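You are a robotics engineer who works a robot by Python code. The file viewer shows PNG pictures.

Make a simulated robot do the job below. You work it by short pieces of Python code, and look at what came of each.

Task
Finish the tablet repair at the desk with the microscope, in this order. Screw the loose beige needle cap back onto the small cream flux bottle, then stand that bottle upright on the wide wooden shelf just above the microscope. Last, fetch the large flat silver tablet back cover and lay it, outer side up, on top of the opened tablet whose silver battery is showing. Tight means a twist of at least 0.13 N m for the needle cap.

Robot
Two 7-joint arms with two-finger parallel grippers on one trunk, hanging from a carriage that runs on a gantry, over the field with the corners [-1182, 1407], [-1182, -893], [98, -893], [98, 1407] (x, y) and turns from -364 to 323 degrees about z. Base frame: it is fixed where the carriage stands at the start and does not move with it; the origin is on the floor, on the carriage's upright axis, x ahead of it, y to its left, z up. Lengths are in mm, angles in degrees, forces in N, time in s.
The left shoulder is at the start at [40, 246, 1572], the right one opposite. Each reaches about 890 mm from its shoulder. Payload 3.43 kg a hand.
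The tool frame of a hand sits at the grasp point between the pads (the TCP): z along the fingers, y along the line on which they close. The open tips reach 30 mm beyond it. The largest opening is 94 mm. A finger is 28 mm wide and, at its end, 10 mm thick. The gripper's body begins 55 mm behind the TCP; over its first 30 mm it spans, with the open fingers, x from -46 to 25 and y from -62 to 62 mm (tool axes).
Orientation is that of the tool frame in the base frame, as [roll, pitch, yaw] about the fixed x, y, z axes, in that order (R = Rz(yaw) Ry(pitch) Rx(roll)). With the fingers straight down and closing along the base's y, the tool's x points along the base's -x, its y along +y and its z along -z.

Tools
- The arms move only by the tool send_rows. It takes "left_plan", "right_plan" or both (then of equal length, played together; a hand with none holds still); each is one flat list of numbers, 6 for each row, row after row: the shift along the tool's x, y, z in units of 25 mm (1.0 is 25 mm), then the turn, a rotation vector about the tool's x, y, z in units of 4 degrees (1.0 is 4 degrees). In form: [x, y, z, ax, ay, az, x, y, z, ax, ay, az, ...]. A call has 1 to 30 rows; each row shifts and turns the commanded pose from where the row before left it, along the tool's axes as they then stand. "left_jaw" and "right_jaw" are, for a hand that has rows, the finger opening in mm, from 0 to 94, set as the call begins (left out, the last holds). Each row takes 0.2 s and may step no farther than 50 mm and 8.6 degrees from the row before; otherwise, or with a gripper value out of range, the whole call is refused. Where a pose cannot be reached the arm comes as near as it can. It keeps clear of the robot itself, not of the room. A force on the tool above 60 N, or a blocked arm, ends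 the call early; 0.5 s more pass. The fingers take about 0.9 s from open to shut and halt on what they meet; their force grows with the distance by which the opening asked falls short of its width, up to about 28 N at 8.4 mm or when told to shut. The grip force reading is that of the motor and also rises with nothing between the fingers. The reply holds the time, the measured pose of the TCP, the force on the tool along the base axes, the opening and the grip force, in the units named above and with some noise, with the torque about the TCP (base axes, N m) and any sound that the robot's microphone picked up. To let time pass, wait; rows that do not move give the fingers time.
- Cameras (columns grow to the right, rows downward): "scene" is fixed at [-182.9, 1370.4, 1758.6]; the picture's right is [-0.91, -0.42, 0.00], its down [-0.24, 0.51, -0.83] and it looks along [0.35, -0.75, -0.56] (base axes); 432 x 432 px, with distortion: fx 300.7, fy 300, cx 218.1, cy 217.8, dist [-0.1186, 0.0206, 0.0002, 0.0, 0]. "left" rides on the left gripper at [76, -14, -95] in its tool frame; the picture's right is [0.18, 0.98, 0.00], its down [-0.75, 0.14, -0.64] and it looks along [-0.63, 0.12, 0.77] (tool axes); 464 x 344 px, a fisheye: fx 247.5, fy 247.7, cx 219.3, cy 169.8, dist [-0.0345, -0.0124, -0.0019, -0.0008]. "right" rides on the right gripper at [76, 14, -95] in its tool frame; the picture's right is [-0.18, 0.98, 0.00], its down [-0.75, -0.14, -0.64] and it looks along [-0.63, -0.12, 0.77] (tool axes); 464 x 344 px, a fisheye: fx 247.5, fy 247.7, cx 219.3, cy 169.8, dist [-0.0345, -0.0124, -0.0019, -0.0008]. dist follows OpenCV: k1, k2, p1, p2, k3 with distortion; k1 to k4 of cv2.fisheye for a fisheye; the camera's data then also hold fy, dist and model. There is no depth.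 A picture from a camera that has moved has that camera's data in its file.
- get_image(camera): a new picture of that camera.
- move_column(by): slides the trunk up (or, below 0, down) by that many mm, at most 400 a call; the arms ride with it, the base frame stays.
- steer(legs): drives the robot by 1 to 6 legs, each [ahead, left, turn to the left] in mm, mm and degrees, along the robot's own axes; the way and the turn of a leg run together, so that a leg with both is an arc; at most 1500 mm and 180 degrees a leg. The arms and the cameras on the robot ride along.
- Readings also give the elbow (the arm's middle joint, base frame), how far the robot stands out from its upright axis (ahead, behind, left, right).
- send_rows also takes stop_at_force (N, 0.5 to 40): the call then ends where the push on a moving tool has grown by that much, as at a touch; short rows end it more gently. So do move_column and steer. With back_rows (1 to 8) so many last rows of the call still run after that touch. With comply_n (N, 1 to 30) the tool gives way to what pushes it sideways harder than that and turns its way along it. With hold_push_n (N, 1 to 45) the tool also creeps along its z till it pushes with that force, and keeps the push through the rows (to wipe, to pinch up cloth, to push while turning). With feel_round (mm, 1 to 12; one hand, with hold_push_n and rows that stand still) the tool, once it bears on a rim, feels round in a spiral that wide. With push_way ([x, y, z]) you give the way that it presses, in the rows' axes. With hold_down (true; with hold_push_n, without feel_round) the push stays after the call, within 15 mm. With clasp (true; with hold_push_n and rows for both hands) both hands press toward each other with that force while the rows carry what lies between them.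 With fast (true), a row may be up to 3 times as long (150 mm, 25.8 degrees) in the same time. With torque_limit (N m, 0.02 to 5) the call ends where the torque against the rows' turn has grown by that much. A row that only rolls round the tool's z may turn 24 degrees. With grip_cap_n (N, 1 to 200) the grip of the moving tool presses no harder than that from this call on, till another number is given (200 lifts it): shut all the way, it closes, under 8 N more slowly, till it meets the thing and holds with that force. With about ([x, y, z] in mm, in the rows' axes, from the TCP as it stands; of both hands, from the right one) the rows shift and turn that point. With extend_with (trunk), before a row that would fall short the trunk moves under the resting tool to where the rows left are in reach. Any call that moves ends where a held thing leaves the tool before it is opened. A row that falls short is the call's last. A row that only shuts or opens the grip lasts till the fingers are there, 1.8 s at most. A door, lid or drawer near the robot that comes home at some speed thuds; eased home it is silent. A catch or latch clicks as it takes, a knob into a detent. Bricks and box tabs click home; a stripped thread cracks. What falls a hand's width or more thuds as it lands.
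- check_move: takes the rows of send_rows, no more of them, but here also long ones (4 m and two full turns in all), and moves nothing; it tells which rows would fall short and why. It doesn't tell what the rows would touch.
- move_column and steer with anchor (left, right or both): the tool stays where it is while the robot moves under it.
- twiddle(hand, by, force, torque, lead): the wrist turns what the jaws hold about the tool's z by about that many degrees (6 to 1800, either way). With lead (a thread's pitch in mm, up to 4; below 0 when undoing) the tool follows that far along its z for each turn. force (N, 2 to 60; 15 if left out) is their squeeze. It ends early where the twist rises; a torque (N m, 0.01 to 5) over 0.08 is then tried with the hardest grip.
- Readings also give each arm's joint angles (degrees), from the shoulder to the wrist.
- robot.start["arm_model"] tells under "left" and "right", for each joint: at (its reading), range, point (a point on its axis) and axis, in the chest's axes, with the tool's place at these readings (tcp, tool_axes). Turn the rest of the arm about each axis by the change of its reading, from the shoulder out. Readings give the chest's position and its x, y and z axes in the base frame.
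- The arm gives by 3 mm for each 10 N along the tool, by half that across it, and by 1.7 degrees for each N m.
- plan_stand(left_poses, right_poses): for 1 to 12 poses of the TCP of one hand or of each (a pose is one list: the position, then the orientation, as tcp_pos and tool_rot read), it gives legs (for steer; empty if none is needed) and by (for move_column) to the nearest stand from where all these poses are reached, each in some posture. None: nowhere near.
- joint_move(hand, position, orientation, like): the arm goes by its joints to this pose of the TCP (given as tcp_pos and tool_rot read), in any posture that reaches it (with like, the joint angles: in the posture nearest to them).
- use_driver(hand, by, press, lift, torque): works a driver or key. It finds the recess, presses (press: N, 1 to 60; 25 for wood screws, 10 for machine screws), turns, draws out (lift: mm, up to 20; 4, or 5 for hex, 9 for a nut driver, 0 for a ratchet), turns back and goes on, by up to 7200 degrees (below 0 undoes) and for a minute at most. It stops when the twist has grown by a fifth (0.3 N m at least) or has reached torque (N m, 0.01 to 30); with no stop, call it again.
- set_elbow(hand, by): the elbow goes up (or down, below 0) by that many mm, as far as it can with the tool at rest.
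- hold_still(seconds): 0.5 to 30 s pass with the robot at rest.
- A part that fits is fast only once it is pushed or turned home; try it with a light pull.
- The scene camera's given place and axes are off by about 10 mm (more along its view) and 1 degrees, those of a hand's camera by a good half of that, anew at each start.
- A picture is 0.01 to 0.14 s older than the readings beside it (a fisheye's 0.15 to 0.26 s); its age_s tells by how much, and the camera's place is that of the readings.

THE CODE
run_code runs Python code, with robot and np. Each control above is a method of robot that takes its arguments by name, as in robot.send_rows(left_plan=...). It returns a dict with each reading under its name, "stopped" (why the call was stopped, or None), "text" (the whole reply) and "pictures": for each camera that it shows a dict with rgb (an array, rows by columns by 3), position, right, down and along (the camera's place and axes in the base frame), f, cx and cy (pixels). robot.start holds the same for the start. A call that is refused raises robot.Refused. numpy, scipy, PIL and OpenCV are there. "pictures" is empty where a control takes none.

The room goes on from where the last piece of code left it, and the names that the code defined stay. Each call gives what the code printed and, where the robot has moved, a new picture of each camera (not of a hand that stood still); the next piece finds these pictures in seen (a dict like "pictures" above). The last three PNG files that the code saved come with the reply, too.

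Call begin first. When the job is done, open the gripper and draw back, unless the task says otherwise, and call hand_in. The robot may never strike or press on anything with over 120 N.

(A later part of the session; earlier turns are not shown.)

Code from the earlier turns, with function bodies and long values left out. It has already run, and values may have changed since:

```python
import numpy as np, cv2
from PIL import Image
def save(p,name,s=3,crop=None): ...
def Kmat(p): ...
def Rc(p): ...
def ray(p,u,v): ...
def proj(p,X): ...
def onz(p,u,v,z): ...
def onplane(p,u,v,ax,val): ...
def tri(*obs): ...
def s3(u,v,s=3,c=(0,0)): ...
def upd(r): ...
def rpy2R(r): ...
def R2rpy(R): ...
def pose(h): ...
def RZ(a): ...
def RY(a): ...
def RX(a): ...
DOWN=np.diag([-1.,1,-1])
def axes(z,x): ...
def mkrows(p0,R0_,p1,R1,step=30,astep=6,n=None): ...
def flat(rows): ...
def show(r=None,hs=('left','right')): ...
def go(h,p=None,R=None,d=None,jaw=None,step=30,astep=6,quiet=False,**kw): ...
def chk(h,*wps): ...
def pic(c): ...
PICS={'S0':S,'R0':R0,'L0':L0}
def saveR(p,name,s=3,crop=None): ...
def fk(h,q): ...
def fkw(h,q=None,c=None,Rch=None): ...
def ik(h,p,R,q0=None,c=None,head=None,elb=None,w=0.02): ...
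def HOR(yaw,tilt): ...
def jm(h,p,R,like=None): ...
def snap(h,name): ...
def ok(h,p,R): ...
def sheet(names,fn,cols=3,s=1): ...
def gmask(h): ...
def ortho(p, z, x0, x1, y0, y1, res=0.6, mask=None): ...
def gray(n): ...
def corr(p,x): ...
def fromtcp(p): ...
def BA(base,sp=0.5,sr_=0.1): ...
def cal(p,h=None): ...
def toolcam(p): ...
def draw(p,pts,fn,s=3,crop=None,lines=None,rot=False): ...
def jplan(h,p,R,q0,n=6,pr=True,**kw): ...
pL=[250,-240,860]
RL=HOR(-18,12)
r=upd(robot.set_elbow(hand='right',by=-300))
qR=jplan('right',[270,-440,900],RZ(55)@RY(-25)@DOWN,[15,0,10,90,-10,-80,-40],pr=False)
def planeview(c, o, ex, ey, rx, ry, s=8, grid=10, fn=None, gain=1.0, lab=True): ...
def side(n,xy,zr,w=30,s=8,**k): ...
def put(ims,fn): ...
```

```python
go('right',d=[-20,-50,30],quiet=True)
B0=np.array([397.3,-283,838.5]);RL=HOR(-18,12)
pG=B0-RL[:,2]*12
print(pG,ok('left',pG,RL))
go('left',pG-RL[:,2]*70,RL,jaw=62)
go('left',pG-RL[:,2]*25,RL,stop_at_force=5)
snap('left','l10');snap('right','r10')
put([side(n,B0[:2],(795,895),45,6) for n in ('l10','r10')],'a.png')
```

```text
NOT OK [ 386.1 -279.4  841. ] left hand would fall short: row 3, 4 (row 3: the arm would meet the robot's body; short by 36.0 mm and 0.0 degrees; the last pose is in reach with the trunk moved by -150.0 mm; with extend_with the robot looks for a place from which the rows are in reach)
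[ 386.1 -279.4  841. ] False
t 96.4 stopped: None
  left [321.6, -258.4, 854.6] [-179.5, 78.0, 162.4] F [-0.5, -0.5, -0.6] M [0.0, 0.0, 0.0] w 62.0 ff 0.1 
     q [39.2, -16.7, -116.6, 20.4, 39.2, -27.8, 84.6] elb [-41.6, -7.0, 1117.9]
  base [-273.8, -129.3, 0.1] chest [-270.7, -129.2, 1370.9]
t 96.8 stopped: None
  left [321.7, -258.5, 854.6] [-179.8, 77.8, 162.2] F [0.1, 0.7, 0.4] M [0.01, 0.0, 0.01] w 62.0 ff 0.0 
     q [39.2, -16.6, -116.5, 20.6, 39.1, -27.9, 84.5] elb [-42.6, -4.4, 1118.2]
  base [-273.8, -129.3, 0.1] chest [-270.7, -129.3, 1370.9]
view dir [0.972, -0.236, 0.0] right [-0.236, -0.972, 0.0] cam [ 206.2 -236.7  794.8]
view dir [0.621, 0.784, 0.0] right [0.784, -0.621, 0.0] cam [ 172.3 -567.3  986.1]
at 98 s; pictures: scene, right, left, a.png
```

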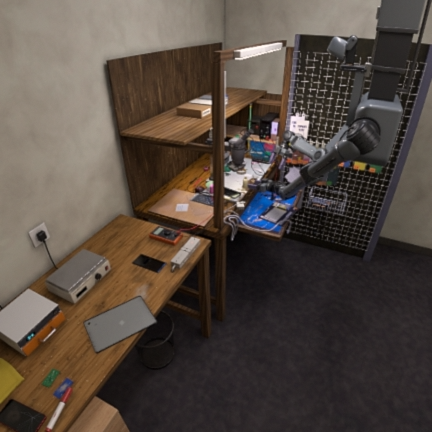

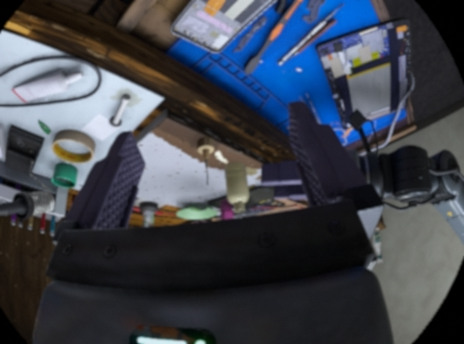

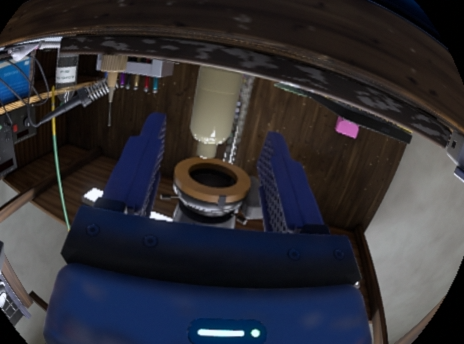

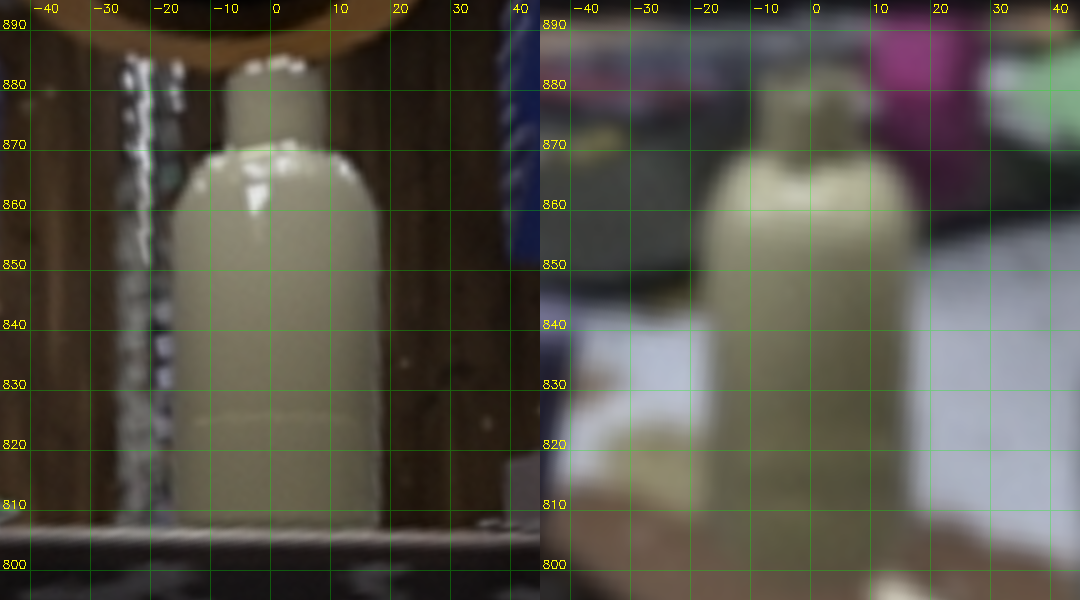

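```python
go('left',pG-RL[:,2]*130,RL)
r=upd(robot.steer(legs=[[120,-20,0]],anchor='both'));show(r)
r=upd(robot.move_column(by=-30,anchor='both'));show(r)
print(ok('left',pG,RL))
```

```text
t 98.8 stopped: None
  left [262.7, -239.2, 868.7] [180.0, 77.7, 162.1] F [0.2, -0.5, 0.0] M [0.0, -0.02, -0.04] w 62.0 ff 0.0 
     q [41.9, -3.6, -118.2, 50.5, 51.7, -39.7, 69.5] elb [-15.2, 68.9, 1110.7]
  base [-273.9, -129.3, 0.1] chest [-270.1, -127.9, 1371.1]
t 100.0 stopped: None
  left [263.8, -240.7, 869.1] [-179.9, 77.8, 162.2] F [0.7, 0.6, -0.3] M [0.0, 0.0, 0.02] w 62.0 ff 0.1 
     q [41.6, -3.0, -118.7, 52.4, 53.6, -40.5, 67.8] elb [-8.1, 71.2, 1107.3]
  right [249.6, -490.3, 929.1] [-179.7, 25.0, -124.7] F [-0.2, -0.3, -0.5] M [0.03, 0.01, 0.01] w 93.9 ff 0.1 
     q [27.3, -15.4, 54.8, 89.9, -31.1, -102.5, -72.5] elb [-50.0, -312.8, 1083.3]
  base [-265.1, -128.5, -0.1] chest [-260.5, -128.4, 1370.9]
t 101.0 stopped: None
  left [264.0, -240.3, 870.2] [-179.9, 77.8, 162.2] F [0.5, 0.4, 0.7] M [-0.02, -0.02, 0.0] w 62.0 ff 0.1 
     q [44.9, -0.1, -118.3, 61.3, 55.4, -44.2, 63.5] elb [8.4, 85.6, 1091.4]
  right [249.4, -490.4, 929.4] [-179.7, 25.0, -124.7] F [0.0, -0.5, -0.2] M [0.0, -0.01, 0.01] w 93.9 ff 0.1 
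     q [29.3, -16.6, 55.1, 93.5, -30.8, -106.8, -72.6] elb [-41.0, -302.9, 1059.1]
  base [-265.1, -128.5, -0.1] chest [-260.8, -129.6, 1342.8]
NOT OK [ 386.1 -279.4  841. ] left hand would fall short: row 4 (row 4: the arm would meet the robot's body; short by 32.0 mm and 0.0 degrees; the last pose is in reach with the trunk moved by -150.0 mm; with extend_with the robot looks for a place from which the rows are in reach)
False
at 101 s; pictures: scene, left
```

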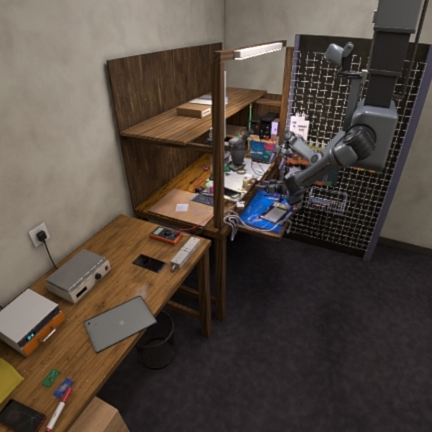

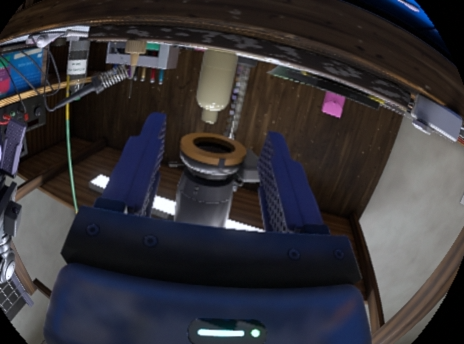

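```python
print(r['text'][-300:])
qR=jplan('right',[150,-500,930],RZ(10)@RY(-30)@DOWN,[0,10,0,105,-20,-70,0],n=4)
jm('right',[150,-500,930],RZ(10)@RY(-30)@DOWN,qR)
qL=jplan('left',[150,-200,880],RL,[0,10,-45,90,10,-5,10],n=4)
```

```text
-30.8, -106.8, -72.6]
right_elbow: [-41.0, -302.9, 1059.1]
trunk travel left (down, up): [-494.0, 287.0]
robot x, y, heading: [-265.1, -128.5, -0.1]
stands out: [572.0, 94.0, 315.0, 485.0]
chest position: [-260.8, -129.6, 1342.8]
chest axes: [[1.0, -0.0002, 0.0], [0.0002, 1.0, 0.0], [0.0, 0.0, 1.0]]
goal [-11.2  27.5  20.3 116.5 -77.9 -50.3  67.2] 0.04
 elb [ -42.8 -303.6 1062. ] wr [ 202.8 -555.2 1102.1] tcp [ 249.3 -489.6  930. ] [-179.7   25.  -124.7]
 elb [-106.7 -386.1 1022.5] wr [ 158.  -577.8 1126.7] tcp [ 240.7 -596.6  956.7] [-161.9   19.7 -148.7]
 elb [-181.3 -467.  1017.4] wr [ 116.4 -554.7 1124.8] tcp [ 228.3 -585.   974.2] [-158.    31.3 -157.3]
 elb [-249.6 -541.9 1047.2] wr [  56.4 -516.5 1094.5] tcp [ 150. -500.  930.] [-180.   30. -170.]
t 104.4 stopped: None
  right [150.5, -499.0, 929.0] [179.9, 30.1, -170.3] F [-0.7, 0.3, -0.1] M [-0.02, 0.0, 0.0] w 93.9 ff 0.0 
     q [-13.0, 33.1, 16.7, 117.6, -73.3, -47.6, 70.4] elb [-253.9, -569.6, 1062.8]
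  base [-265.1, -128.5, -0.1] chest [-260.8, -131.1, 1340.7]
goal [-12.5   0.6 -49.1  90.6  31.5  -0.4  -3.6] 0.01
 elb [   8.3   87.5 1090.6] wr [  86.8 -183.2  909.5] tcp [ 263.5 -240.2  869.3] [179.8  77.8 162. ]
 elb [ -75.6   85.  1034.4] wr [  11.2 -226.3  922.2] tcp [ 168.7 -311.9  859.3] [-162.5   69.7  170. ]
 elb [-171.9   87.5 1005.1] wr [ -13.1 -214.6  935.8] tcp [ 145.7 -304.   882.1] [-153.1   71.5  178.8]
 elb [-274.1   94.8 1005.2] wr [ -26.7 -142.6  919.5] tcp [ 150. -200.  880.] [-180.   78.  162.]
at 104 s; pictures: scene, right
```

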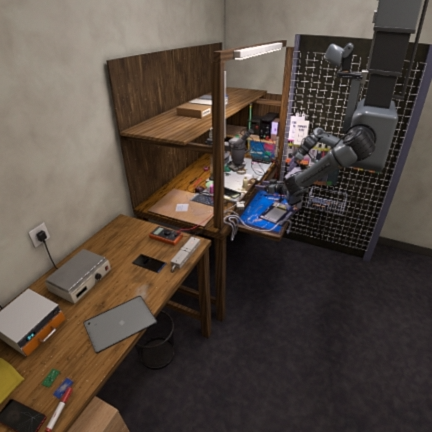

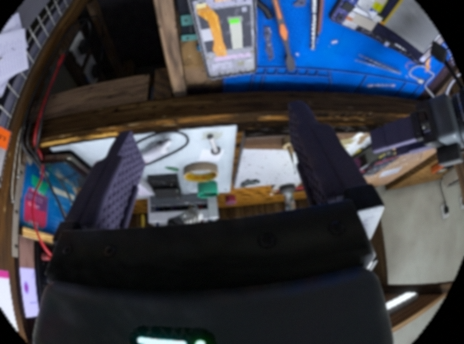

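```python
jm('left',[150,-200,880],RL,qL)
r=upd(robot.steer(legs=[[110,0,0]]));show(r)
print(ok('left',pG,RL))
```

```text
t 107.2 stopped: None
  left [150.6, -200.5, 879.6] [-179.9, 78.0, 161.9] F [0.8, -0.6, 0.0] M [-0.03, 0.0, -0.02] w 62.0 ff 0.0 
     q [-12.9, 0.2, -48.3, 90.5, 30.5, 0.0, -4.0] elb [-276.5, 92.9, 1009.1]
  base [-265.1, -128.5, -0.1] chest [-260.8, -131.1, 1341.2]
t 108.8 stopped: None
  left [258.2, -200.7, 880.5] [-179.6, 78.1, 162.2] F [-0.7, 0.6, -1.1] M [0.01, 0.04, -0.01] w 62.0 ff 0.2 
     q [-12.9, 0.2, -48.3, 90.5, 30.5, 0.0, -4.0] elb [-166.6, 91.6, 1003.9]
  right [258.2, -500.5, 928.9] [-180.0, 30.1, -170.0] F [0.5, 0.3, 0.2] M [0.01, -0.04, 0.02] w 93.9 ff 0.0 
     q [-12.7, 33.1, 16.6, 117.3, -73.5, -47.6, 70.4] elb [-144.4, -569.0, 1061.1]
  base [-153.8, -133.0, 0.2] chest [-153.0, -129.3, 1341.4]
True
at 109 s; pictures: scene, right, left
```

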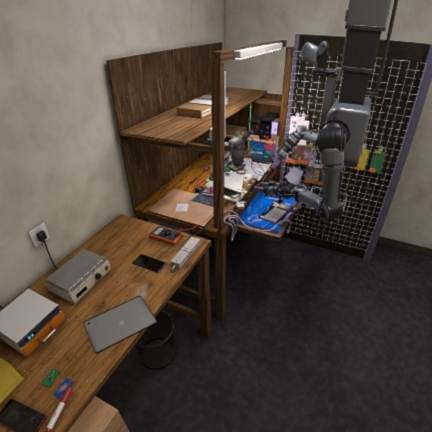

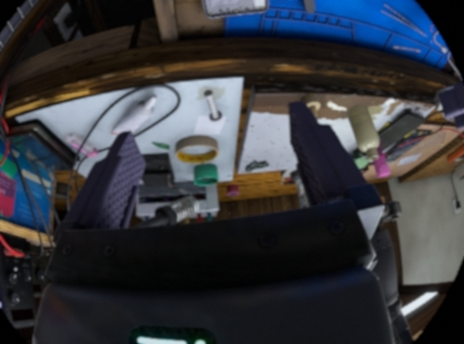

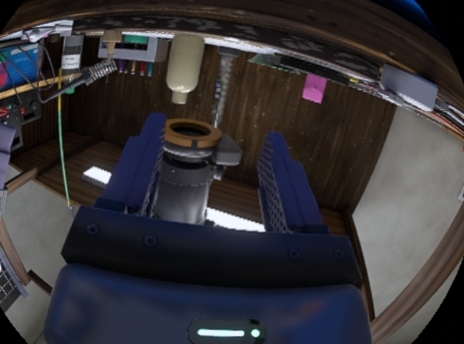

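```python
B0=np.array([397.0,-282.6,838.5]);pG=B0-RL[:,2]*12
go('left',pG-RL[:,2]*75,RL,quiet=True)
go('left',pG-RL[:,2]*30,RL,stop_at_force=5)
snap('left','l11');snap('right','r11')
put([side(n,B0[:2],(795,895),45,6) for n in ('l11','r11')],'a.png')
```

```text
t 113.1 stopped: None
  left [357.3, -268.1, 848.6] [178.3, 77.9, 160.9] F [-0.2, -0.2, -0.8] M [0.02, 0.01, 0.0] w 62.0 ff 0.1 
     q [18.7, -6.9, -74.6, 54.9, 47.4, -10.4, 28.3] elb [3.5, 45.8, 1028.5]
  base [-153.5, -133.0, 0.2] chest [-152.2, -130.7, 1339.9]
view dir [0.973, -0.229, 0.0] right [-0.229, -0.973, 0.0] cam [ 241.9 -246.1  788.9]
view dir [0.756, 0.655, 0.0] right [0.655, -0.756, 0.0] cam [ 145.6 -500.4  976.5]
at 114 s; pictures: scene, left, a.png
```

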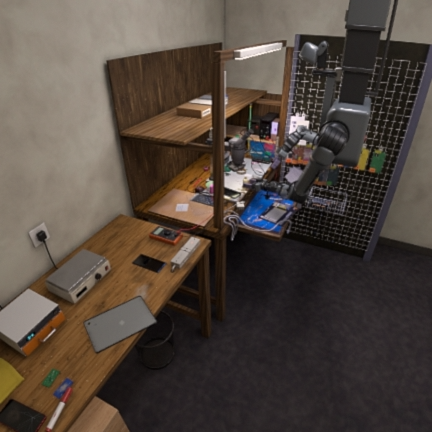

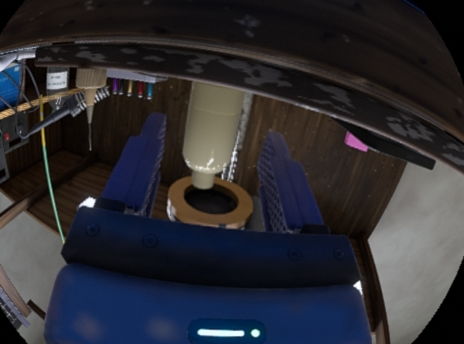

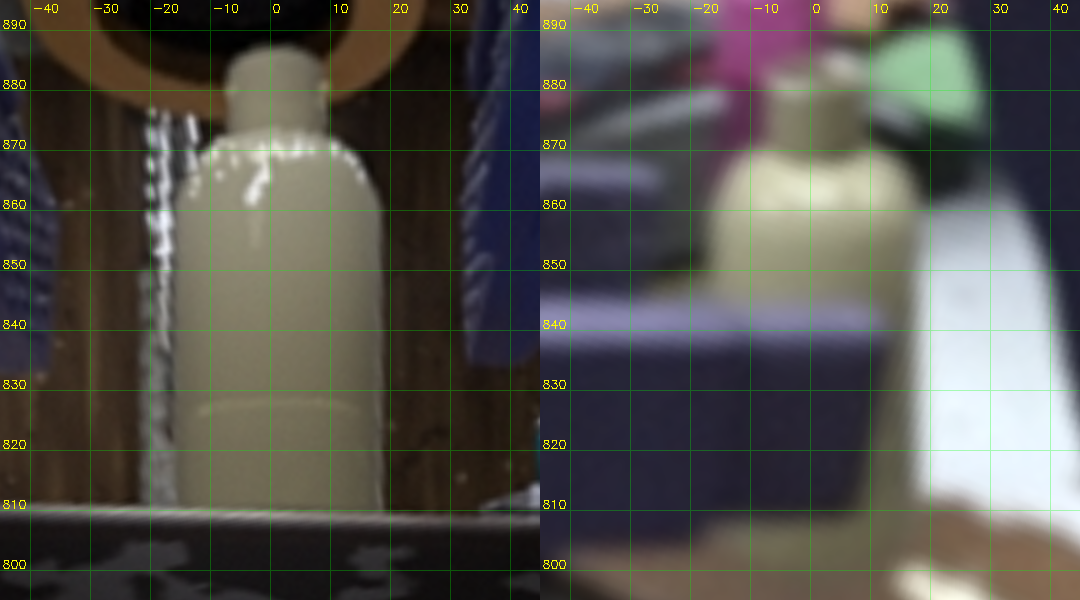

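```python
B0=np.array([396.7,-283.6,838.0]);pG=B0-RL[:,2]*14
go('left',pG,RL,stop_at_force=4)
def jaw(h,w,n=3,**kw):
    r=upd(robot.send_rows(**{h+'_plan':[0.]*6*n,h+'_jaw':w},**kw));show(r,(h,));return r
r=jaw('left',0,6,grip_cap_n=16);print(r['text'][-200:])
snap('left','l12');snap('right','r12')
put([side(n,B0[:2],(795,895),45,6) for n in ('l12','r12')],'a.png')
```

```text
t 116.2 stopped: None
  left [384.5, -281.4, 841.0] [-178.7, 77.9, 163.3] F [0.4, -0.2, -0.8] M [0.01, 0.04, 0.03] w 62.0 ff 0.0 
     q [28.5, -11.2, -89.5, 40.7, 48.6, -17.5, 47.7] elb [47.2, 17.4, 1054.1]
  base [-153.5, -133.0, 0.2] chest [-151.8, -130.3, 1340.9]
t 119.2 stopped: None
  left [384.4, -281.4, 840.9] [-178.8, 77.9, 163.3] F [0.3, -0.1, -0.6] M [0.01, -0.02, -0.01] w 33.0 ff 16.4 
     q [28.5, -11.1, -89.4, 40.7, 48.7, -17.5, 47.6] elb [47.2, 17.4, 1054.1]
  base [-153.6, -133.0, 0.2] chest [-151.8, -130.3, 1340.9]
87.0]
robot x, y, heading: [-153.6, -133.0, 0.2]
stands out: [575.0, 94.0, 313.0, 511.0]
chest position: [-151.8, -130.3, 1340.9]
chest axes: [[1.0, -0.0001, 0.0], [0.0001, 1.0, 0.0], [0.0, 0.0, 1.0]]
view dir [0.983, -0.183, 0.0] right [-0.183, -0.983, 0.0] cam [ 269.  -259.8  781. ]
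view dir [0.757, 0.654, 0.0] right [0.654, -0.757, 0.0] cam [ 145.6 -500.4  976.5]
at 120 s; pictures: scene, left, a.png
```

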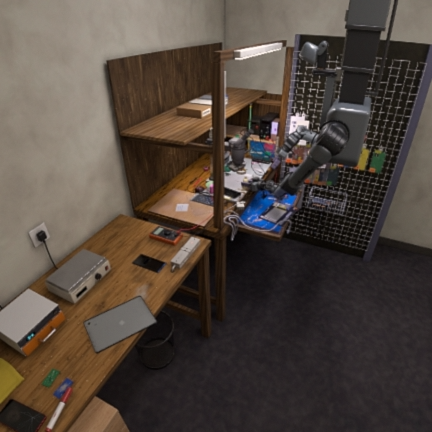

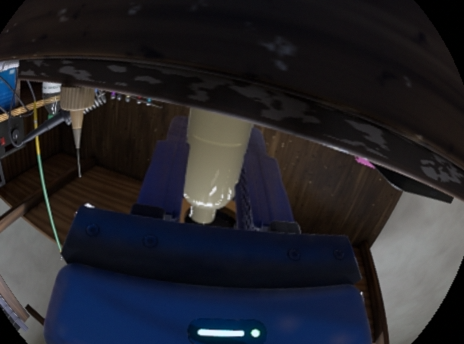

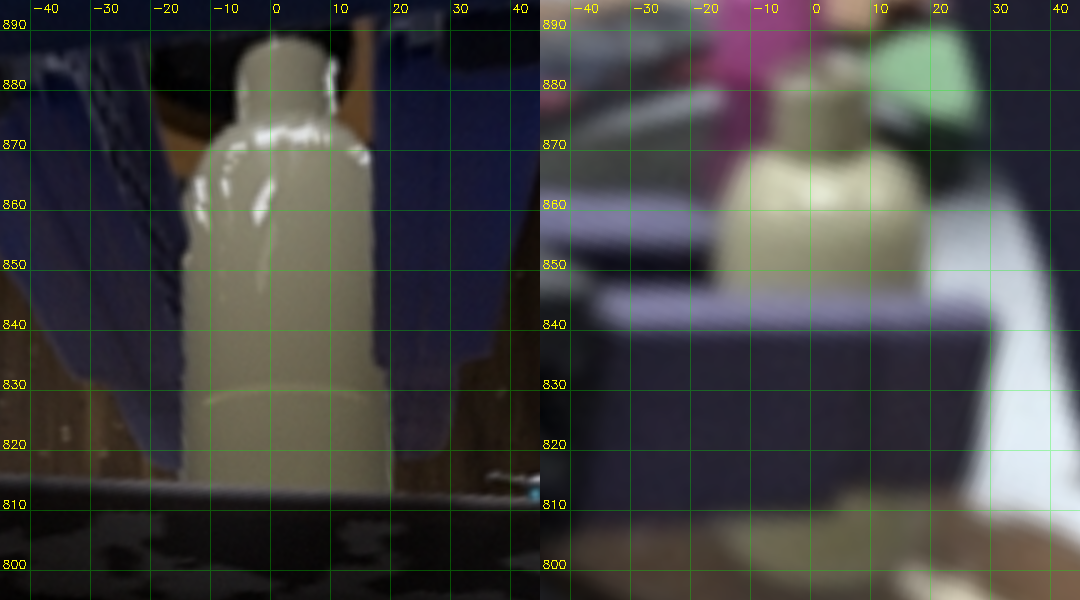

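```python
pL_,RL_=pose('left');Bc=np.array([397.2,-285.0,805.0])
B_in=RL_.T@(Bc-pL_);B_up=RL_.T@np.array([0,0,1.]);print(B_in,B_up.round(3).tolist())
go('left',d=[0,0,14],step=7,quiet=True)
go('left',d=[-70,22,4],step=15,quiet=True)
go('left',[230,-170,865],RZ(-20)@RL_,step=20,astep=3)
C0=np.array([373.6,-370.3,805])
for yaw in(20,40):
  for q0 in([20,0,0,80,0,-90,-30],[50,30,-80,90,-60,-30,100]):
    for z in(837,920):
        q,e,pts=ik('right',np.r_[C0[:2],z],RZ(yaw)@DOWN,q0=q0);print(yaw,z,q,round(e,1),pts[3],pts[4])
```

```text
[32.3  0.7 20.5] [-0.978, -0.004, -0.21]
t 124.4 stopped: None
  left [232.0, -169.1, 866.0] [-179.4, 77.9, 142.7] F [-0.6, 0.1, 0.7] M [-0.02, 0.01, -0.04] w 33.0 ff 16.5 
     q [28.4, 26.9, -104.7, 93.8, 51.7, -15.0, 36.3] elb [31.4, 243.7, 1058.0]
  base [-153.6, -133.0, 0.2] chest [-151.5, -131.0, 1340.5]
20 837 [ 15.9  -0.1  -2.   79.6   5.  -95.6 -23. ] 0.0 [  11.3 -375.7 1023.2] [ 295.9 -366.2 1019.4]
20 920 [  17.6    0.6   -2.4   90.5    4.2 -108.2  -21.8] 0.0 [  20.9 -379.4 1027.1] [ 299.3 -367.9 1085.6]
20 837 [ 58.6  31.6 -78.8  66.8 -73.2 -21.6  99.3] 0.0 [ 151.6 -528.7 1187. ] [ 387.6 -395.4 1099.7]
20 920 [ 64.8  35.6 -76.2  77.5 -83.9 -19.4 108.3] 0.0 [ 156.8 -549.9 1222.4] [ 389.7 -390.7 1183.7]
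40 837 [ 15.9  -0.4   0.3  79.7  -4.4 -95.6 -35.8] 0.0 [  11.3 -375.2 1023.2] [ 296.  -376.  1019.4]
40 920 [  17.6   -1.     0.7   90.5   -3.8 -108.2  -36.7] 0.0 [  20.8 -371.5 1027.1] [ 299.4 -374.5 1085.6]
40 837 [ 60.7  31.8 -82.9  67.4 -71.7 -19.   80.9] 0.0 [ 155.7 -529.6 1195.1] [ 386.7 -392.2 1100.9]
40 920 [ 66.2  35.9 -78.7  77.9 -82.7 -18.   88.9] 0.0 [ 158.6 -550.9 1228.1] [ 388.7 -389.1 1184.4]
at 124 s; pictures: scene, left
```

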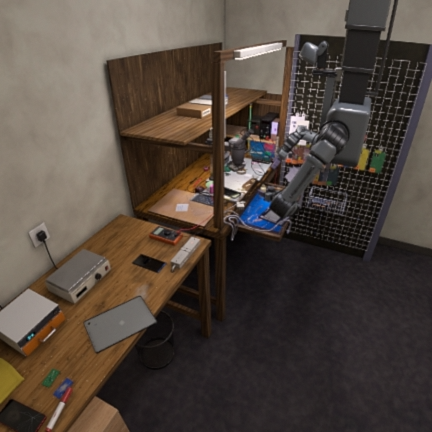

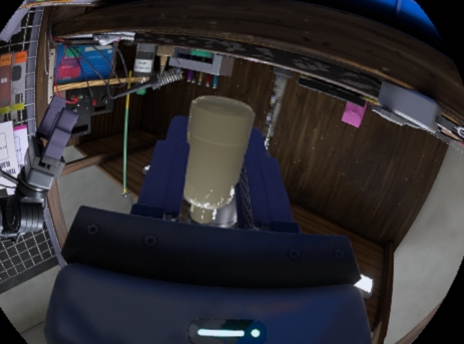

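```python
pP=[285,-440,880];RP=RZ(35)@RY(-5)@DOWN
qR=jplan('right',pP,RP,[10,0,0,95,0,-100,-35],n=7,elb=np.array([-40,-380,1010]))
```

```text
goal [   1.2   -3.6   13.4  105.3   -0.3 -102.2  -48.2] 0.01
 elb [-143.6 -570.2 1062.1] wr [ 166.  -516.9 1094.1] tcp [ 259.8 -500.6  929.6] [ 180.    30.1 -170.2]
 elb [-135.7 -539.  1042.2] wr [ 188.4 -505.7 1089.6] tcp [ 295.9 -510.8  933. ] [-169.4   33.  -163.9]
 elb [-125.8 -506.  1025.9] wr [ 209.5 -495.9 1086.3] tcp [ 315.5 -521.4  930.7] [-161.3   30.2 -159.7]
 elb [-114.2 -471.5 1013.6] wr [ 228.6 -486.6 1083.1] tcp [ 320.3 -524.7  921.2] [-158.3   23.5 -157.7]
 elb [-101.5 -435.8 1005.5] wr [ 245.3 -476.7 1079.4] tcp [ 313.9 -514.3  906.2] [-160.8   15.2 -155.9]
 elb [ -88.  -399.5 1001.8] wr [ 259.6 -464.8 1074.7] tcp [ 300.7 -486.3  890.4] [-168.4    8.1 -151.9]
 elb [ -74.3 -362.9 1002.6] wr [ 271.4 -449.5 1069.3] tcp [ 285. -440.  880.] [-180.    5. -145.]
at 124 s; pictures: none, as the robot has not moved
```

```python
jm('right',pP,RP,qR)
RC=RZ(35)@DOWN
p=np.r_[C0[:2],865]+RC[:,0]*50
if ok('right',p,RC): go('right',p,RC,jaw=55,step=15,stop_at_force=6)
snap('right','r13');snap('left','l13')
put([side(n,C0[:2],(790,875),30,8) for n in ('l13','r13')],'a.png')
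```

```text
t 127.7 stopped: None
  right [284.8, -440.7, 879.0] [180.0, 5.1, -144.8] F [-0.8, 0.2, -0.5] M [-0.03, -0.04, 0.0] w 93.9 ff 0.0 
     q [1.5, -4.5, 14.9, 105.0, -4.0, -102.1, -46.2] elb [-73.0, -360.8, 1003.2]
  base [-153.6, -133.0, 0.2] chest [-151.6, -131.1, 1340.6]
t 130.8 stopped: None
  right [332.7, -397.6, 865.4] [180.0, 0.0, -145.0] F [0.4, -0.8, -0.5] M [-0.01, -0.01, -0.03] w 54.8 ff 0.1 
     q [9.3, 0.1, 3.6, 92.8, -2.4, -102.0, -36.2] elb [-24.8, -380.6, 1012.1]
  base [-153.6, -133.0, 0.2] chest [-151.7, -131.1, 1340.6]
view dir [0.682, -0.731, 0.0] right [-0.731, -0.682, 0.0] cam [ 131.2 -110.4  805.8]
view dir [0.901, 0.434, 0.0] right [0.434, -0.901, 0.0] cam [ 261.9 -424.1  962.4]
at 132 s; pictures: scene, right, a.png
```

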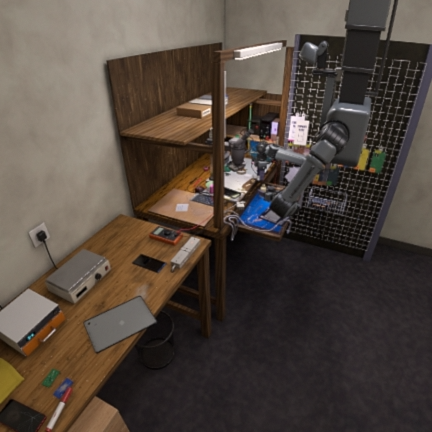

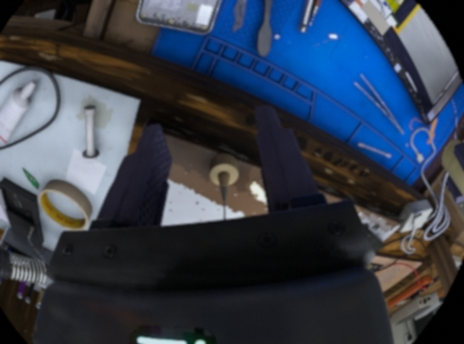

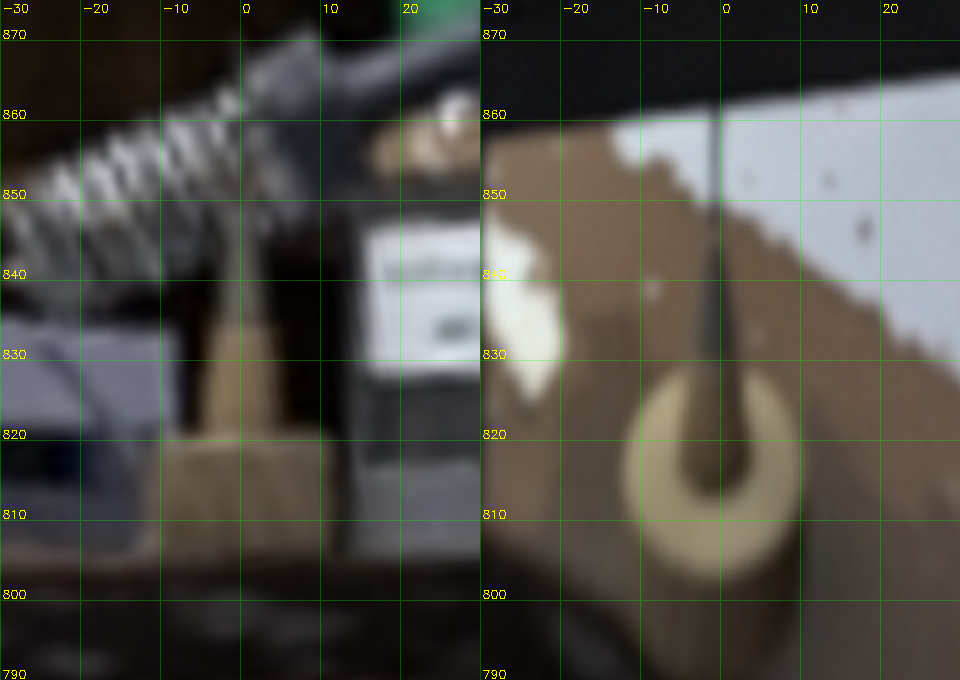

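```python
C0=np.array([373.2,-369.6,805])
go('right',np.r_[C0[:2],850],RC,step=12,stop_at_force=4)
snap('right','r14')
c=cal(PICS['r14']);p_,R_=pose('right')
planeview(c,[C0[0],C0[1],818],-R_[:,1],-R_[:,0],(-35,35),(-30,30),10,5,'a.png')
```

```text
t 134.3 stopped: None
  right [372.6, -369.5, 850.1] [180.0, 0.0, -145.0] F [-0.8, -0.2, -1.0] M [0.01, 0.01, -0.02] w 54.8 ff 0.1 
     q [15.9, -0.3, -0.3, 81.7, -1.5, -97.6, -33.1] elb [10.8, -374.8, 1021.4]
  base [-153.5, -133.0, 0.2] chest [-151.5, -131.0, 1340.6]
at 135 s; pictures: scene, right, a.png
```

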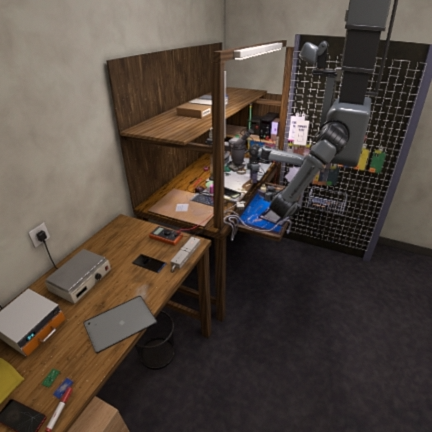

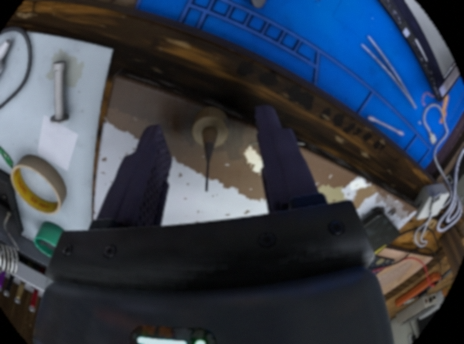

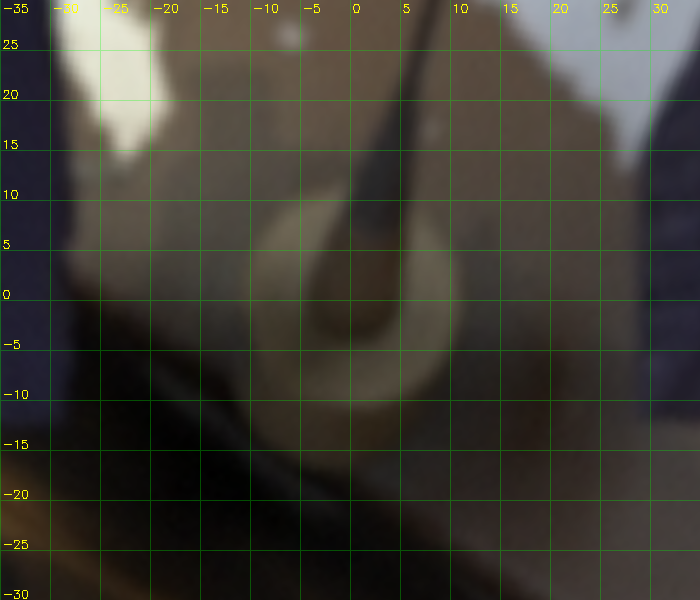

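```python
C0=np.array([373.6,-369.5,805])
go('right',np.r_[C0[:2],841],RC,step=5,stop_at_force=3,jaw=40)
r=go('right',np.r_[C0[:2],831],RC,step=0.6,stop_at_force=2.5)
```

```text
t 135.7 stopped: None
  right [374.7, -371.1, 840.8] [179.9, -0.3, -144.9] F [0.1, 0.7, -0.6] M [0.0, 0.01, 0.01] w 40.1 ff 0.0 
     q [16.4, -0.2, -0.6, 79.6, -1.5, -96.4, -32.9] elb [14.1, -376.7, 1024.7]
  base [-153.6, -133.0, 0.2] chest [-151.5, -131.0, 1340.6]
t 138.8 stopped: stopped in row 13 (right hand): the force on the tool changed by as much as was asked; the commanded pose now lies on the row's line, as far along as the tool got
  right [373.5, -369.9, 835.8] [179.9, -0.1, -145.4] F [0.2, 0.3, -0.1] M [0.01, 0.0, 0.02] w 40.1 ff 0.1 
     q [16.0, -0.2, -0.6, 79.2, -1.4, -95.3, -32.7] elb [9.9, -375.0, 1019.0]
  base [-153.6, -133.0, 0.2] chest [-151.6, -131.1, 1340.6]
at 139 s; pictures: scene, right
```

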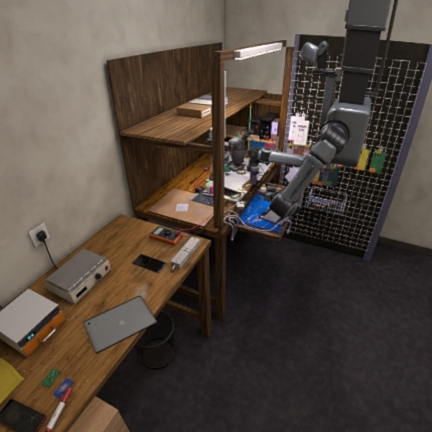

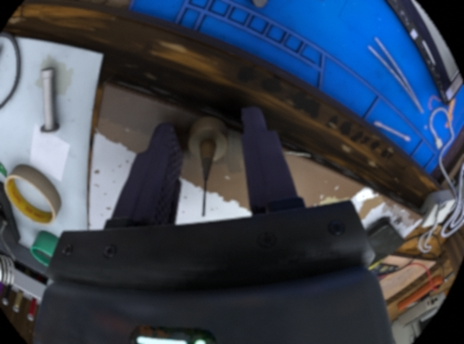

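```python
go('right',d=[0,0,1.5],quiet=True)
r=jaw('right',0,6,grip_cap_n=22)
pC_,RC_=pose('right');snap('right','r15')
go('right',d=[0,0,15],step=5)
snap('right','r16');snap('left','l16')
def toolview(n,z,fn=None,w=25,s=12,**k):
    return planeview(toolcam(PICS[n]),[0,0,z],[0,-1,0],[-1,0,0],(-w,w),(-w,w),s,5,fn,**k)
put([toolview('r15',18,gain=1.5),toolview('r16',18,gain=1.5)],'a.png')
side('l16',C0[:2],(800,900),40,8,fn='b.png',gain=1.4);
```

```text
t 141.6 stopped: None
  right [374.4, -370.2, 834.8] [179.9, -0.1, -145.4] F [0.8, 0.1, 0.4] M [0.0, -0.01, -0.01] w 21.4 ff 21.9 
     q [16.0, -0.2, -0.5, 79.5, -1.4, -95.5, -32.7] elb [9.9, -375.0, 1019.0]
  base [-153.6, -133.0, 0.2] chest [-151.6, -131.0, 1340.6]
t 143.1 stopped: None
  right [371.9, -369.9, 851.0] [179.9, -0.1, -145.4] F [0.5, 0.0, 0.1] M [-0.01, -0.02, -0.01] w 21.4 ff 22.3 
     q [16.0, -0.3, -0.5, 81.8, -1.5, -97.9, -32.7] elb [8.6, -374.1, 1024.9]
  base [-153.6, -133.0, 0.2] chest [-151.6, -131.0, 1340.6]
view dir [0.683, -0.73, 0.0] right [-0.73, -0.683, 0.0] cam [ 131.2 -110.4  805.8]
at 144 s; pictures: scene, right, a.png, b.png
```

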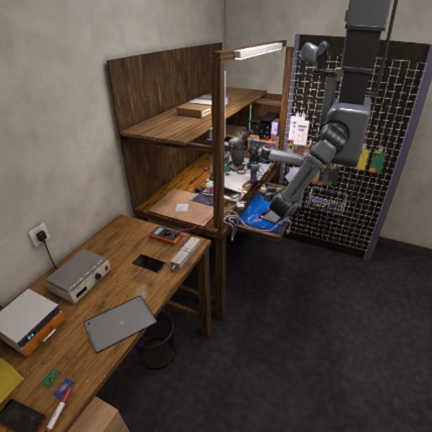

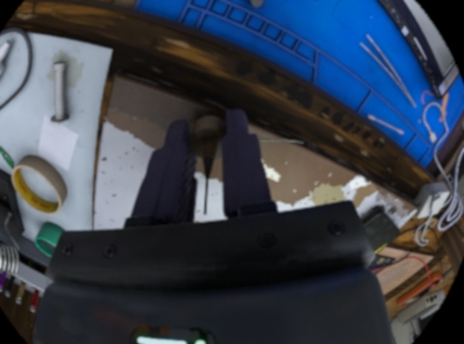

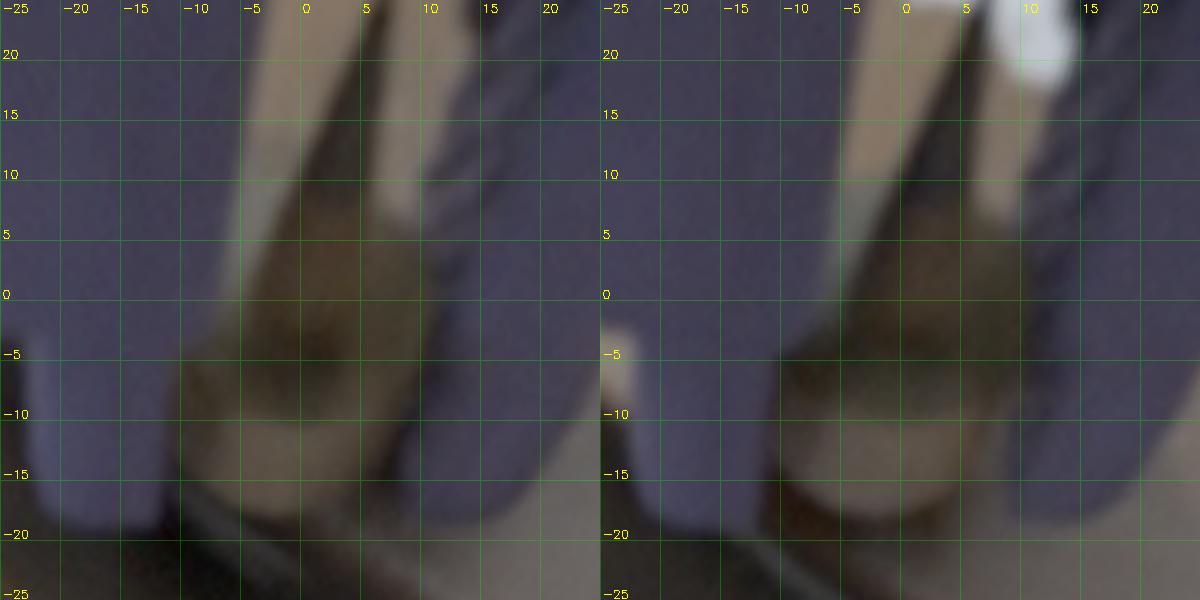

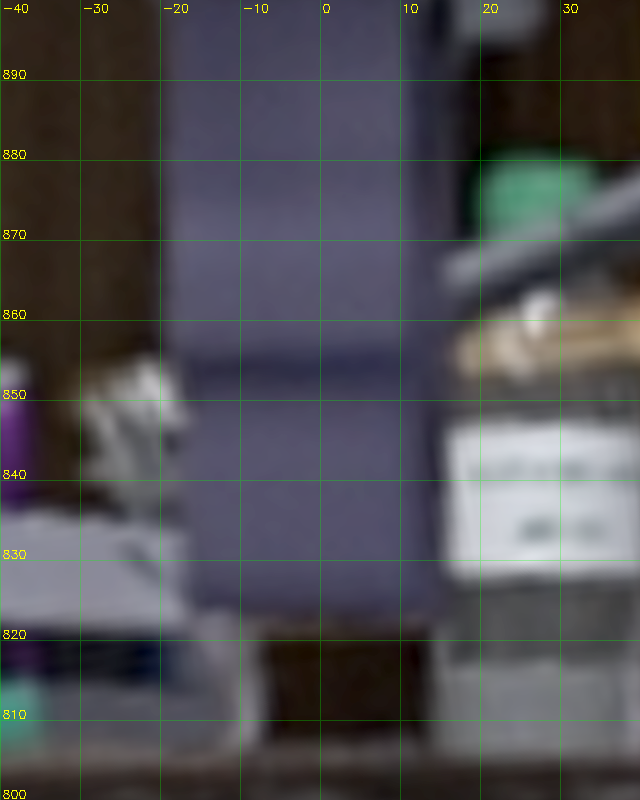

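```python
go('right',[290,-420,865],RC,step=20)
RLs=RZ(-25)@RL_
def Lpose(bxy,zbase,R): return np.r_[bxy,zbase]-R@B_in
for c in ([-152,-131,1340],[-152,-131,1400],[-200,-131,1380],[-200,-131,1340]):
  for bxy in ([250,-280],[270,-320]):
    c=np.array(c,float);print(c,bxy)
    q,e,pts=ik('left',Lpose(bxy,810,RLs),RLs,c=c,head=0);print('  L',q,round(e,1),pts[3]-c,pts[4]-c)
    for z in (910,945):
        q,e,pts=ik('right',np.r_[bxy,z],RZ(15)@DOWN,c=c,head=0,q0=[20,0,-15,90,0,-100,0]);print('  R',q,round(e,1),pts[3]-c)
```

```text
t 145.6 stopped: None
  right [292.5, -419.3, 866.6] [180.0, 0.0, -144.8] F [0.3, -1.1, 0.3] M [-0.02, 0.02, -0.04] w 21.4 ff 22.1 
     q [2.9, -0.5, 7.4, 100.5, -3.9, -103.2, -38.8] elb [-65.1, -379.9, 1002.1]
  base [-153.5, -133.0, 0.2] chest [-151.4, -130.9, 1340.6]
[-152. -131. 1340.] [250, -280]
  L [  28.4   12.1 -103.    78.6   45.2  -14.1   39.5] 0.0 [ 194.6  287.7 -300.3] [ 207.5   47.5 -452.8]
  R [  -0.7    0.7  -15.6  111.7    1.3 -110.8   -0.6] 0.0 [  65.8 -241.8 -339.2]
  R [   0.3   -0.1  -15.1  115.9    0.  -115.     0. ] 4.2 [  72.  -237.7 -338.6]
[-152. -131. 1340.] [270, -320]
  L [  29.     5.3 -101.    70.6   42.1  -13.9   41.5] 0.0 [ 199.7  247.1 -300.5] [ 227.8    7.8 -452.2]
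  R [   1.    -0.    -8.7  109.6    0.3 -110.7   -6.6] 0.0 [  76.9 -241.2 -338.2]
  R [   2.3   -0.3   -8.5  113.8    0.  -115.    -6.5] 3.6 [  84.2 -239.6 -337.3]
[-152. -131. 1400.] [250, -280]
  L [  24.     6.3 -102.2   61.8   45.2   -5.    44.7] 0.0 [ 172.5  252.7 -313.3] [ 202.6   42.2 -502.7]
  R [  -2.7    0.9  -15.3  104.1    0.8 -101.3   -0.4] 0.0 [  54.2 -243.2 -339.9]
  R [  -1.7    0.8  -15.5  108.7    1.1 -106.8   -0.6] 0.0 [  59.8 -242.6 -339.6]
[-152. -131. 1400.] [270, -320]
  L [ 24.2  -1.4 -99.7  52.1  42.1  -3.3  46.3] 0.0 [ 173.8  207.  -310.3] [ 221.8    1.  -501. ]
  R [  -0.9   -0.    -8.2  102.1   -0.8 -101.2   -5.9] 0.0 [  65.4 -241.5 -339.3]
  R [  -0.    -0.    -8.5  106.7   -0.1 -106.7   -6.4] 0.0 [  70.9 -241.4 -338.8]
[-200. -131. 1380.] [250, -280]
  L [  28.7    6.7 -100.1   62.2   40.5   -6.1   47.3] 0.0 [ 198.5  255.2 -300.9] [ 251.5   43.2 -483.5]
  R [   5.3   -1.2  -13.4   98.2    0.3 -103.6   -1.9] 0.0 [ 101.3 -232.  -334.4]
  R [   6.4   -1.3  -13.6  102.5    0.7 -109.    -2. ] 0.0 [ 108.  -231.1 -333. ]
[-200. -131. 1380.] [270, -320]
  L [ 28.9  -1.3 -97.6  51.8  37.5  -4.   48.8] 0.0 [ 199.7  207.5 -297.9] [ 270.3    1.6 -481.5]
  R [   7.4   -1.2   -7.1   95.7   -1.1 -103.2   -6.7] 0.0 [ 114.2 -235.3 -331.9]
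  R [   8.5   -1.2   -7.3  100.    -0.4 -108.6   -7.2] 0.0 [ 120.6 -234.9 -330.4]
[-200. -131. 1340.] [250, -280]
  L [  31.7   10.8 -100.4   73.4   40.   -12.3   44.5] 0.0 [ 212.9  279.7 -291.1] [ 255.3   47.2 -450. ]
  R [   6.6   -1.3  -13.6  103.     0.7 -109.8   -2.1] 0.0 [ 109.2 -230.9 -332.8]
  R [   8.2   -1.9  -13.3  106.7    0.1 -115.    -1.7] 0.5 [ 118.5 -227.8 -330.5]
[-200. -131. 1340.] [270, -320]
  L [ 32.1   3.6 -98.3  64.4  37.1 -11.4  46.2] 0.0 [ 216.8  236.4 -290.5] [ 274.9    6.8 -448.7]
  R [   8.7   -1.2   -7.4  100.6   -0.3 -109.3   -7.2] 0.0 [ 121.8 -234.8 -330.1]
  R [  10.4   -1.3   -7.6  104.2    0.2 -114.7   -7.5] 0.0 [ 131.7 -234.3 -327.4]
at 146 s; pictures: scene, right
```

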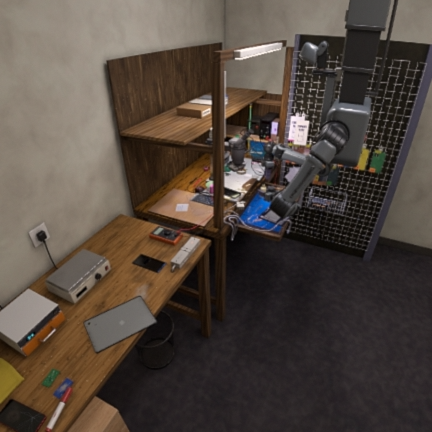

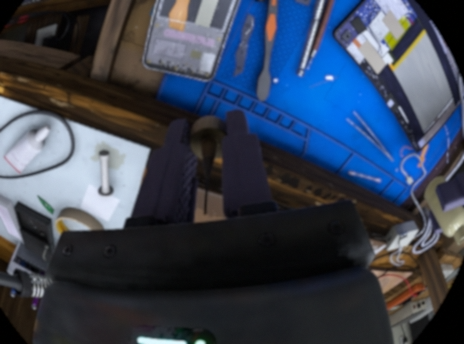

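```python
r=upd(robot.move_column(by=50));show(r,())
BXY=np.array([260,-285.])
p=np.r_[280,-420,965]
if ok('right',p,RZ(15)@DOWN): go('right',p,RZ(15)@DOWN,step=20)
if ok('left',Lpose(BXY,805,RLs),RLs): go('left',Lpose(BXY,805,RLs),RLs,step=20,astep=3)
go('left',Lpose(BXY,805,RLs),RLs)
snap('right','r17')
side('r17',BXY,(790,900),40,8,fn='a.png');
```

```text
t 146.8 stopped: None
  base [-153.6, -133.0, 0.2] chest [-152.1, -129.8, 1390.8]
NOT OK [ 280 -420  965] right hand would fall short: row 2, 3 (row 2: the arm would meet the robot's body; short by 17.0 mm and 7.0 degrees; another posture of the arm reaches the last pose; with extend_with the robot looks for a place from which the rows are in reach)
t 148.6 stopped: None
  left [251.5, -275.0, 841.6] [-178.7, 77.9, 138.7] F [0.1, -0.1, -0.4] M [0.01, 0.0, 0.01] w 33.0 ff 16.0 
     q [25.0, 5.4, -101.5, 61.2, 44.2, -5.6, 45.2] elb [22.9, 116.4, 1078.7]
  base [-153.6, -133.1, 0.2] chest [-152.0, -129.9, 1390.8]
t 149.1 stopped: None
  left [249.8, -276.7, 841.7] [-178.9, 78.0, 138.1] F [0.9, 0.0, -0.1] M [-0.01, 0.01, -0.02] w 33.0 ff 15.9 
     q [25.0, 5.5, -101.7, 61.2, 44.0, -5.4, 45.1] elb [26.8, 115.2, 1080.5]
  base [-153.6, -133.0, 0.2] chest [-152.0, -129.9, 1390.8]
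view dir [0.235, 0.972, 0.0] right [0.972, -0.235, 0.0] cam [ 220.9 -446.5 1012.2]
at 150 s; pictures: scene, right, left, a.png
```

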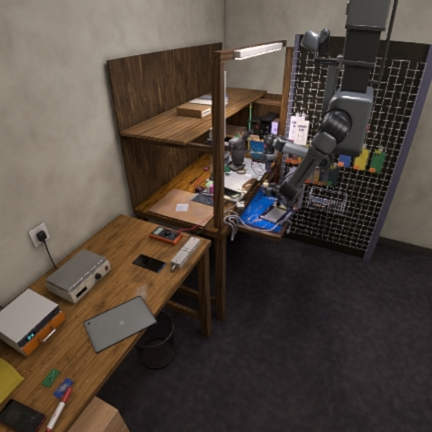

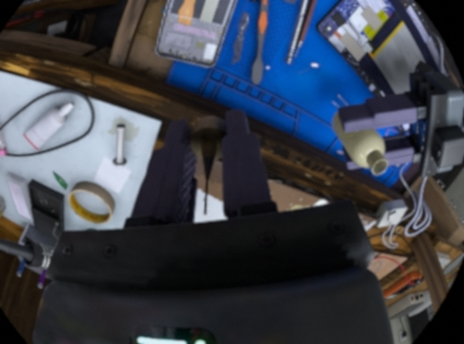

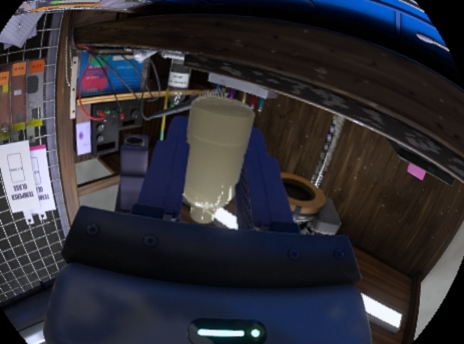

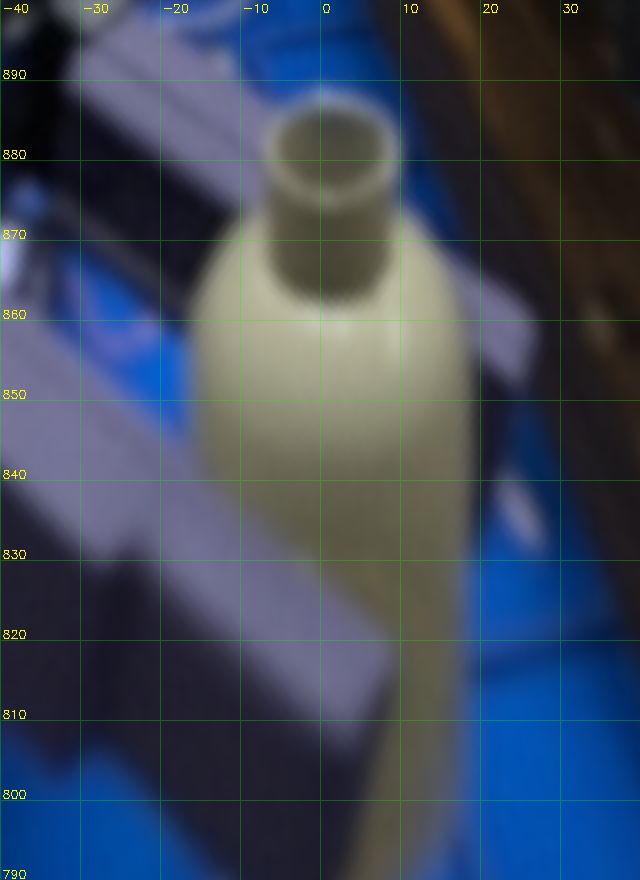

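```python
r=upd(robot.move_column(by=45,anchor='both'));show(r)
R15=RZ(15)@DOWN
chk('right',([285,-400,945],RC),(np.r_[BXY,945],RC),(np.r_[BXY,945],RZ(90)@DOWN),(np.r_[BXY,945],RZ(165)@DOWN))
chk('right',([285,-400,945],RC),(np.r_[BXY,945],RC),(np.r_[BXY,905],RC),(np.r_[BXY,905],RZ(-50)@DOWN),(np.r_[BXY,905],RZ(-150)@DOWN));
```

```text
t 151.0 stopped: None
  left [249.5, -277.3, 839.8] [-178.7, 77.8, 138.3] F [0.7, -0.2, -0.7] M [-0.02, -0.03, -0.01] w 33.0 ff 16.3 
     q [21.5, -1.8, -100.9, 43.3, 44.6, 3.3, 50.8] elb [5.3, 72.8, 1119.9]
  right [292.1, -419.6, 915.3] [-179.9, 0.0, -144.8] F [-0.4, -0.6, -0.2] M [0.0, 0.0, -0.02] w 21.4 ff 21.9 
     q [2.1, 0.2, 6.3, 94.2, -0.9, -96.3, -40.6] elb [-70.9, -378.7, 1097.0]
  base [-153.6, -133.0, 0.2] chest [-151.5, -129.9, 1433.3]
every row is in reach
every row is in reach
at 151 s; pictures: scene
```

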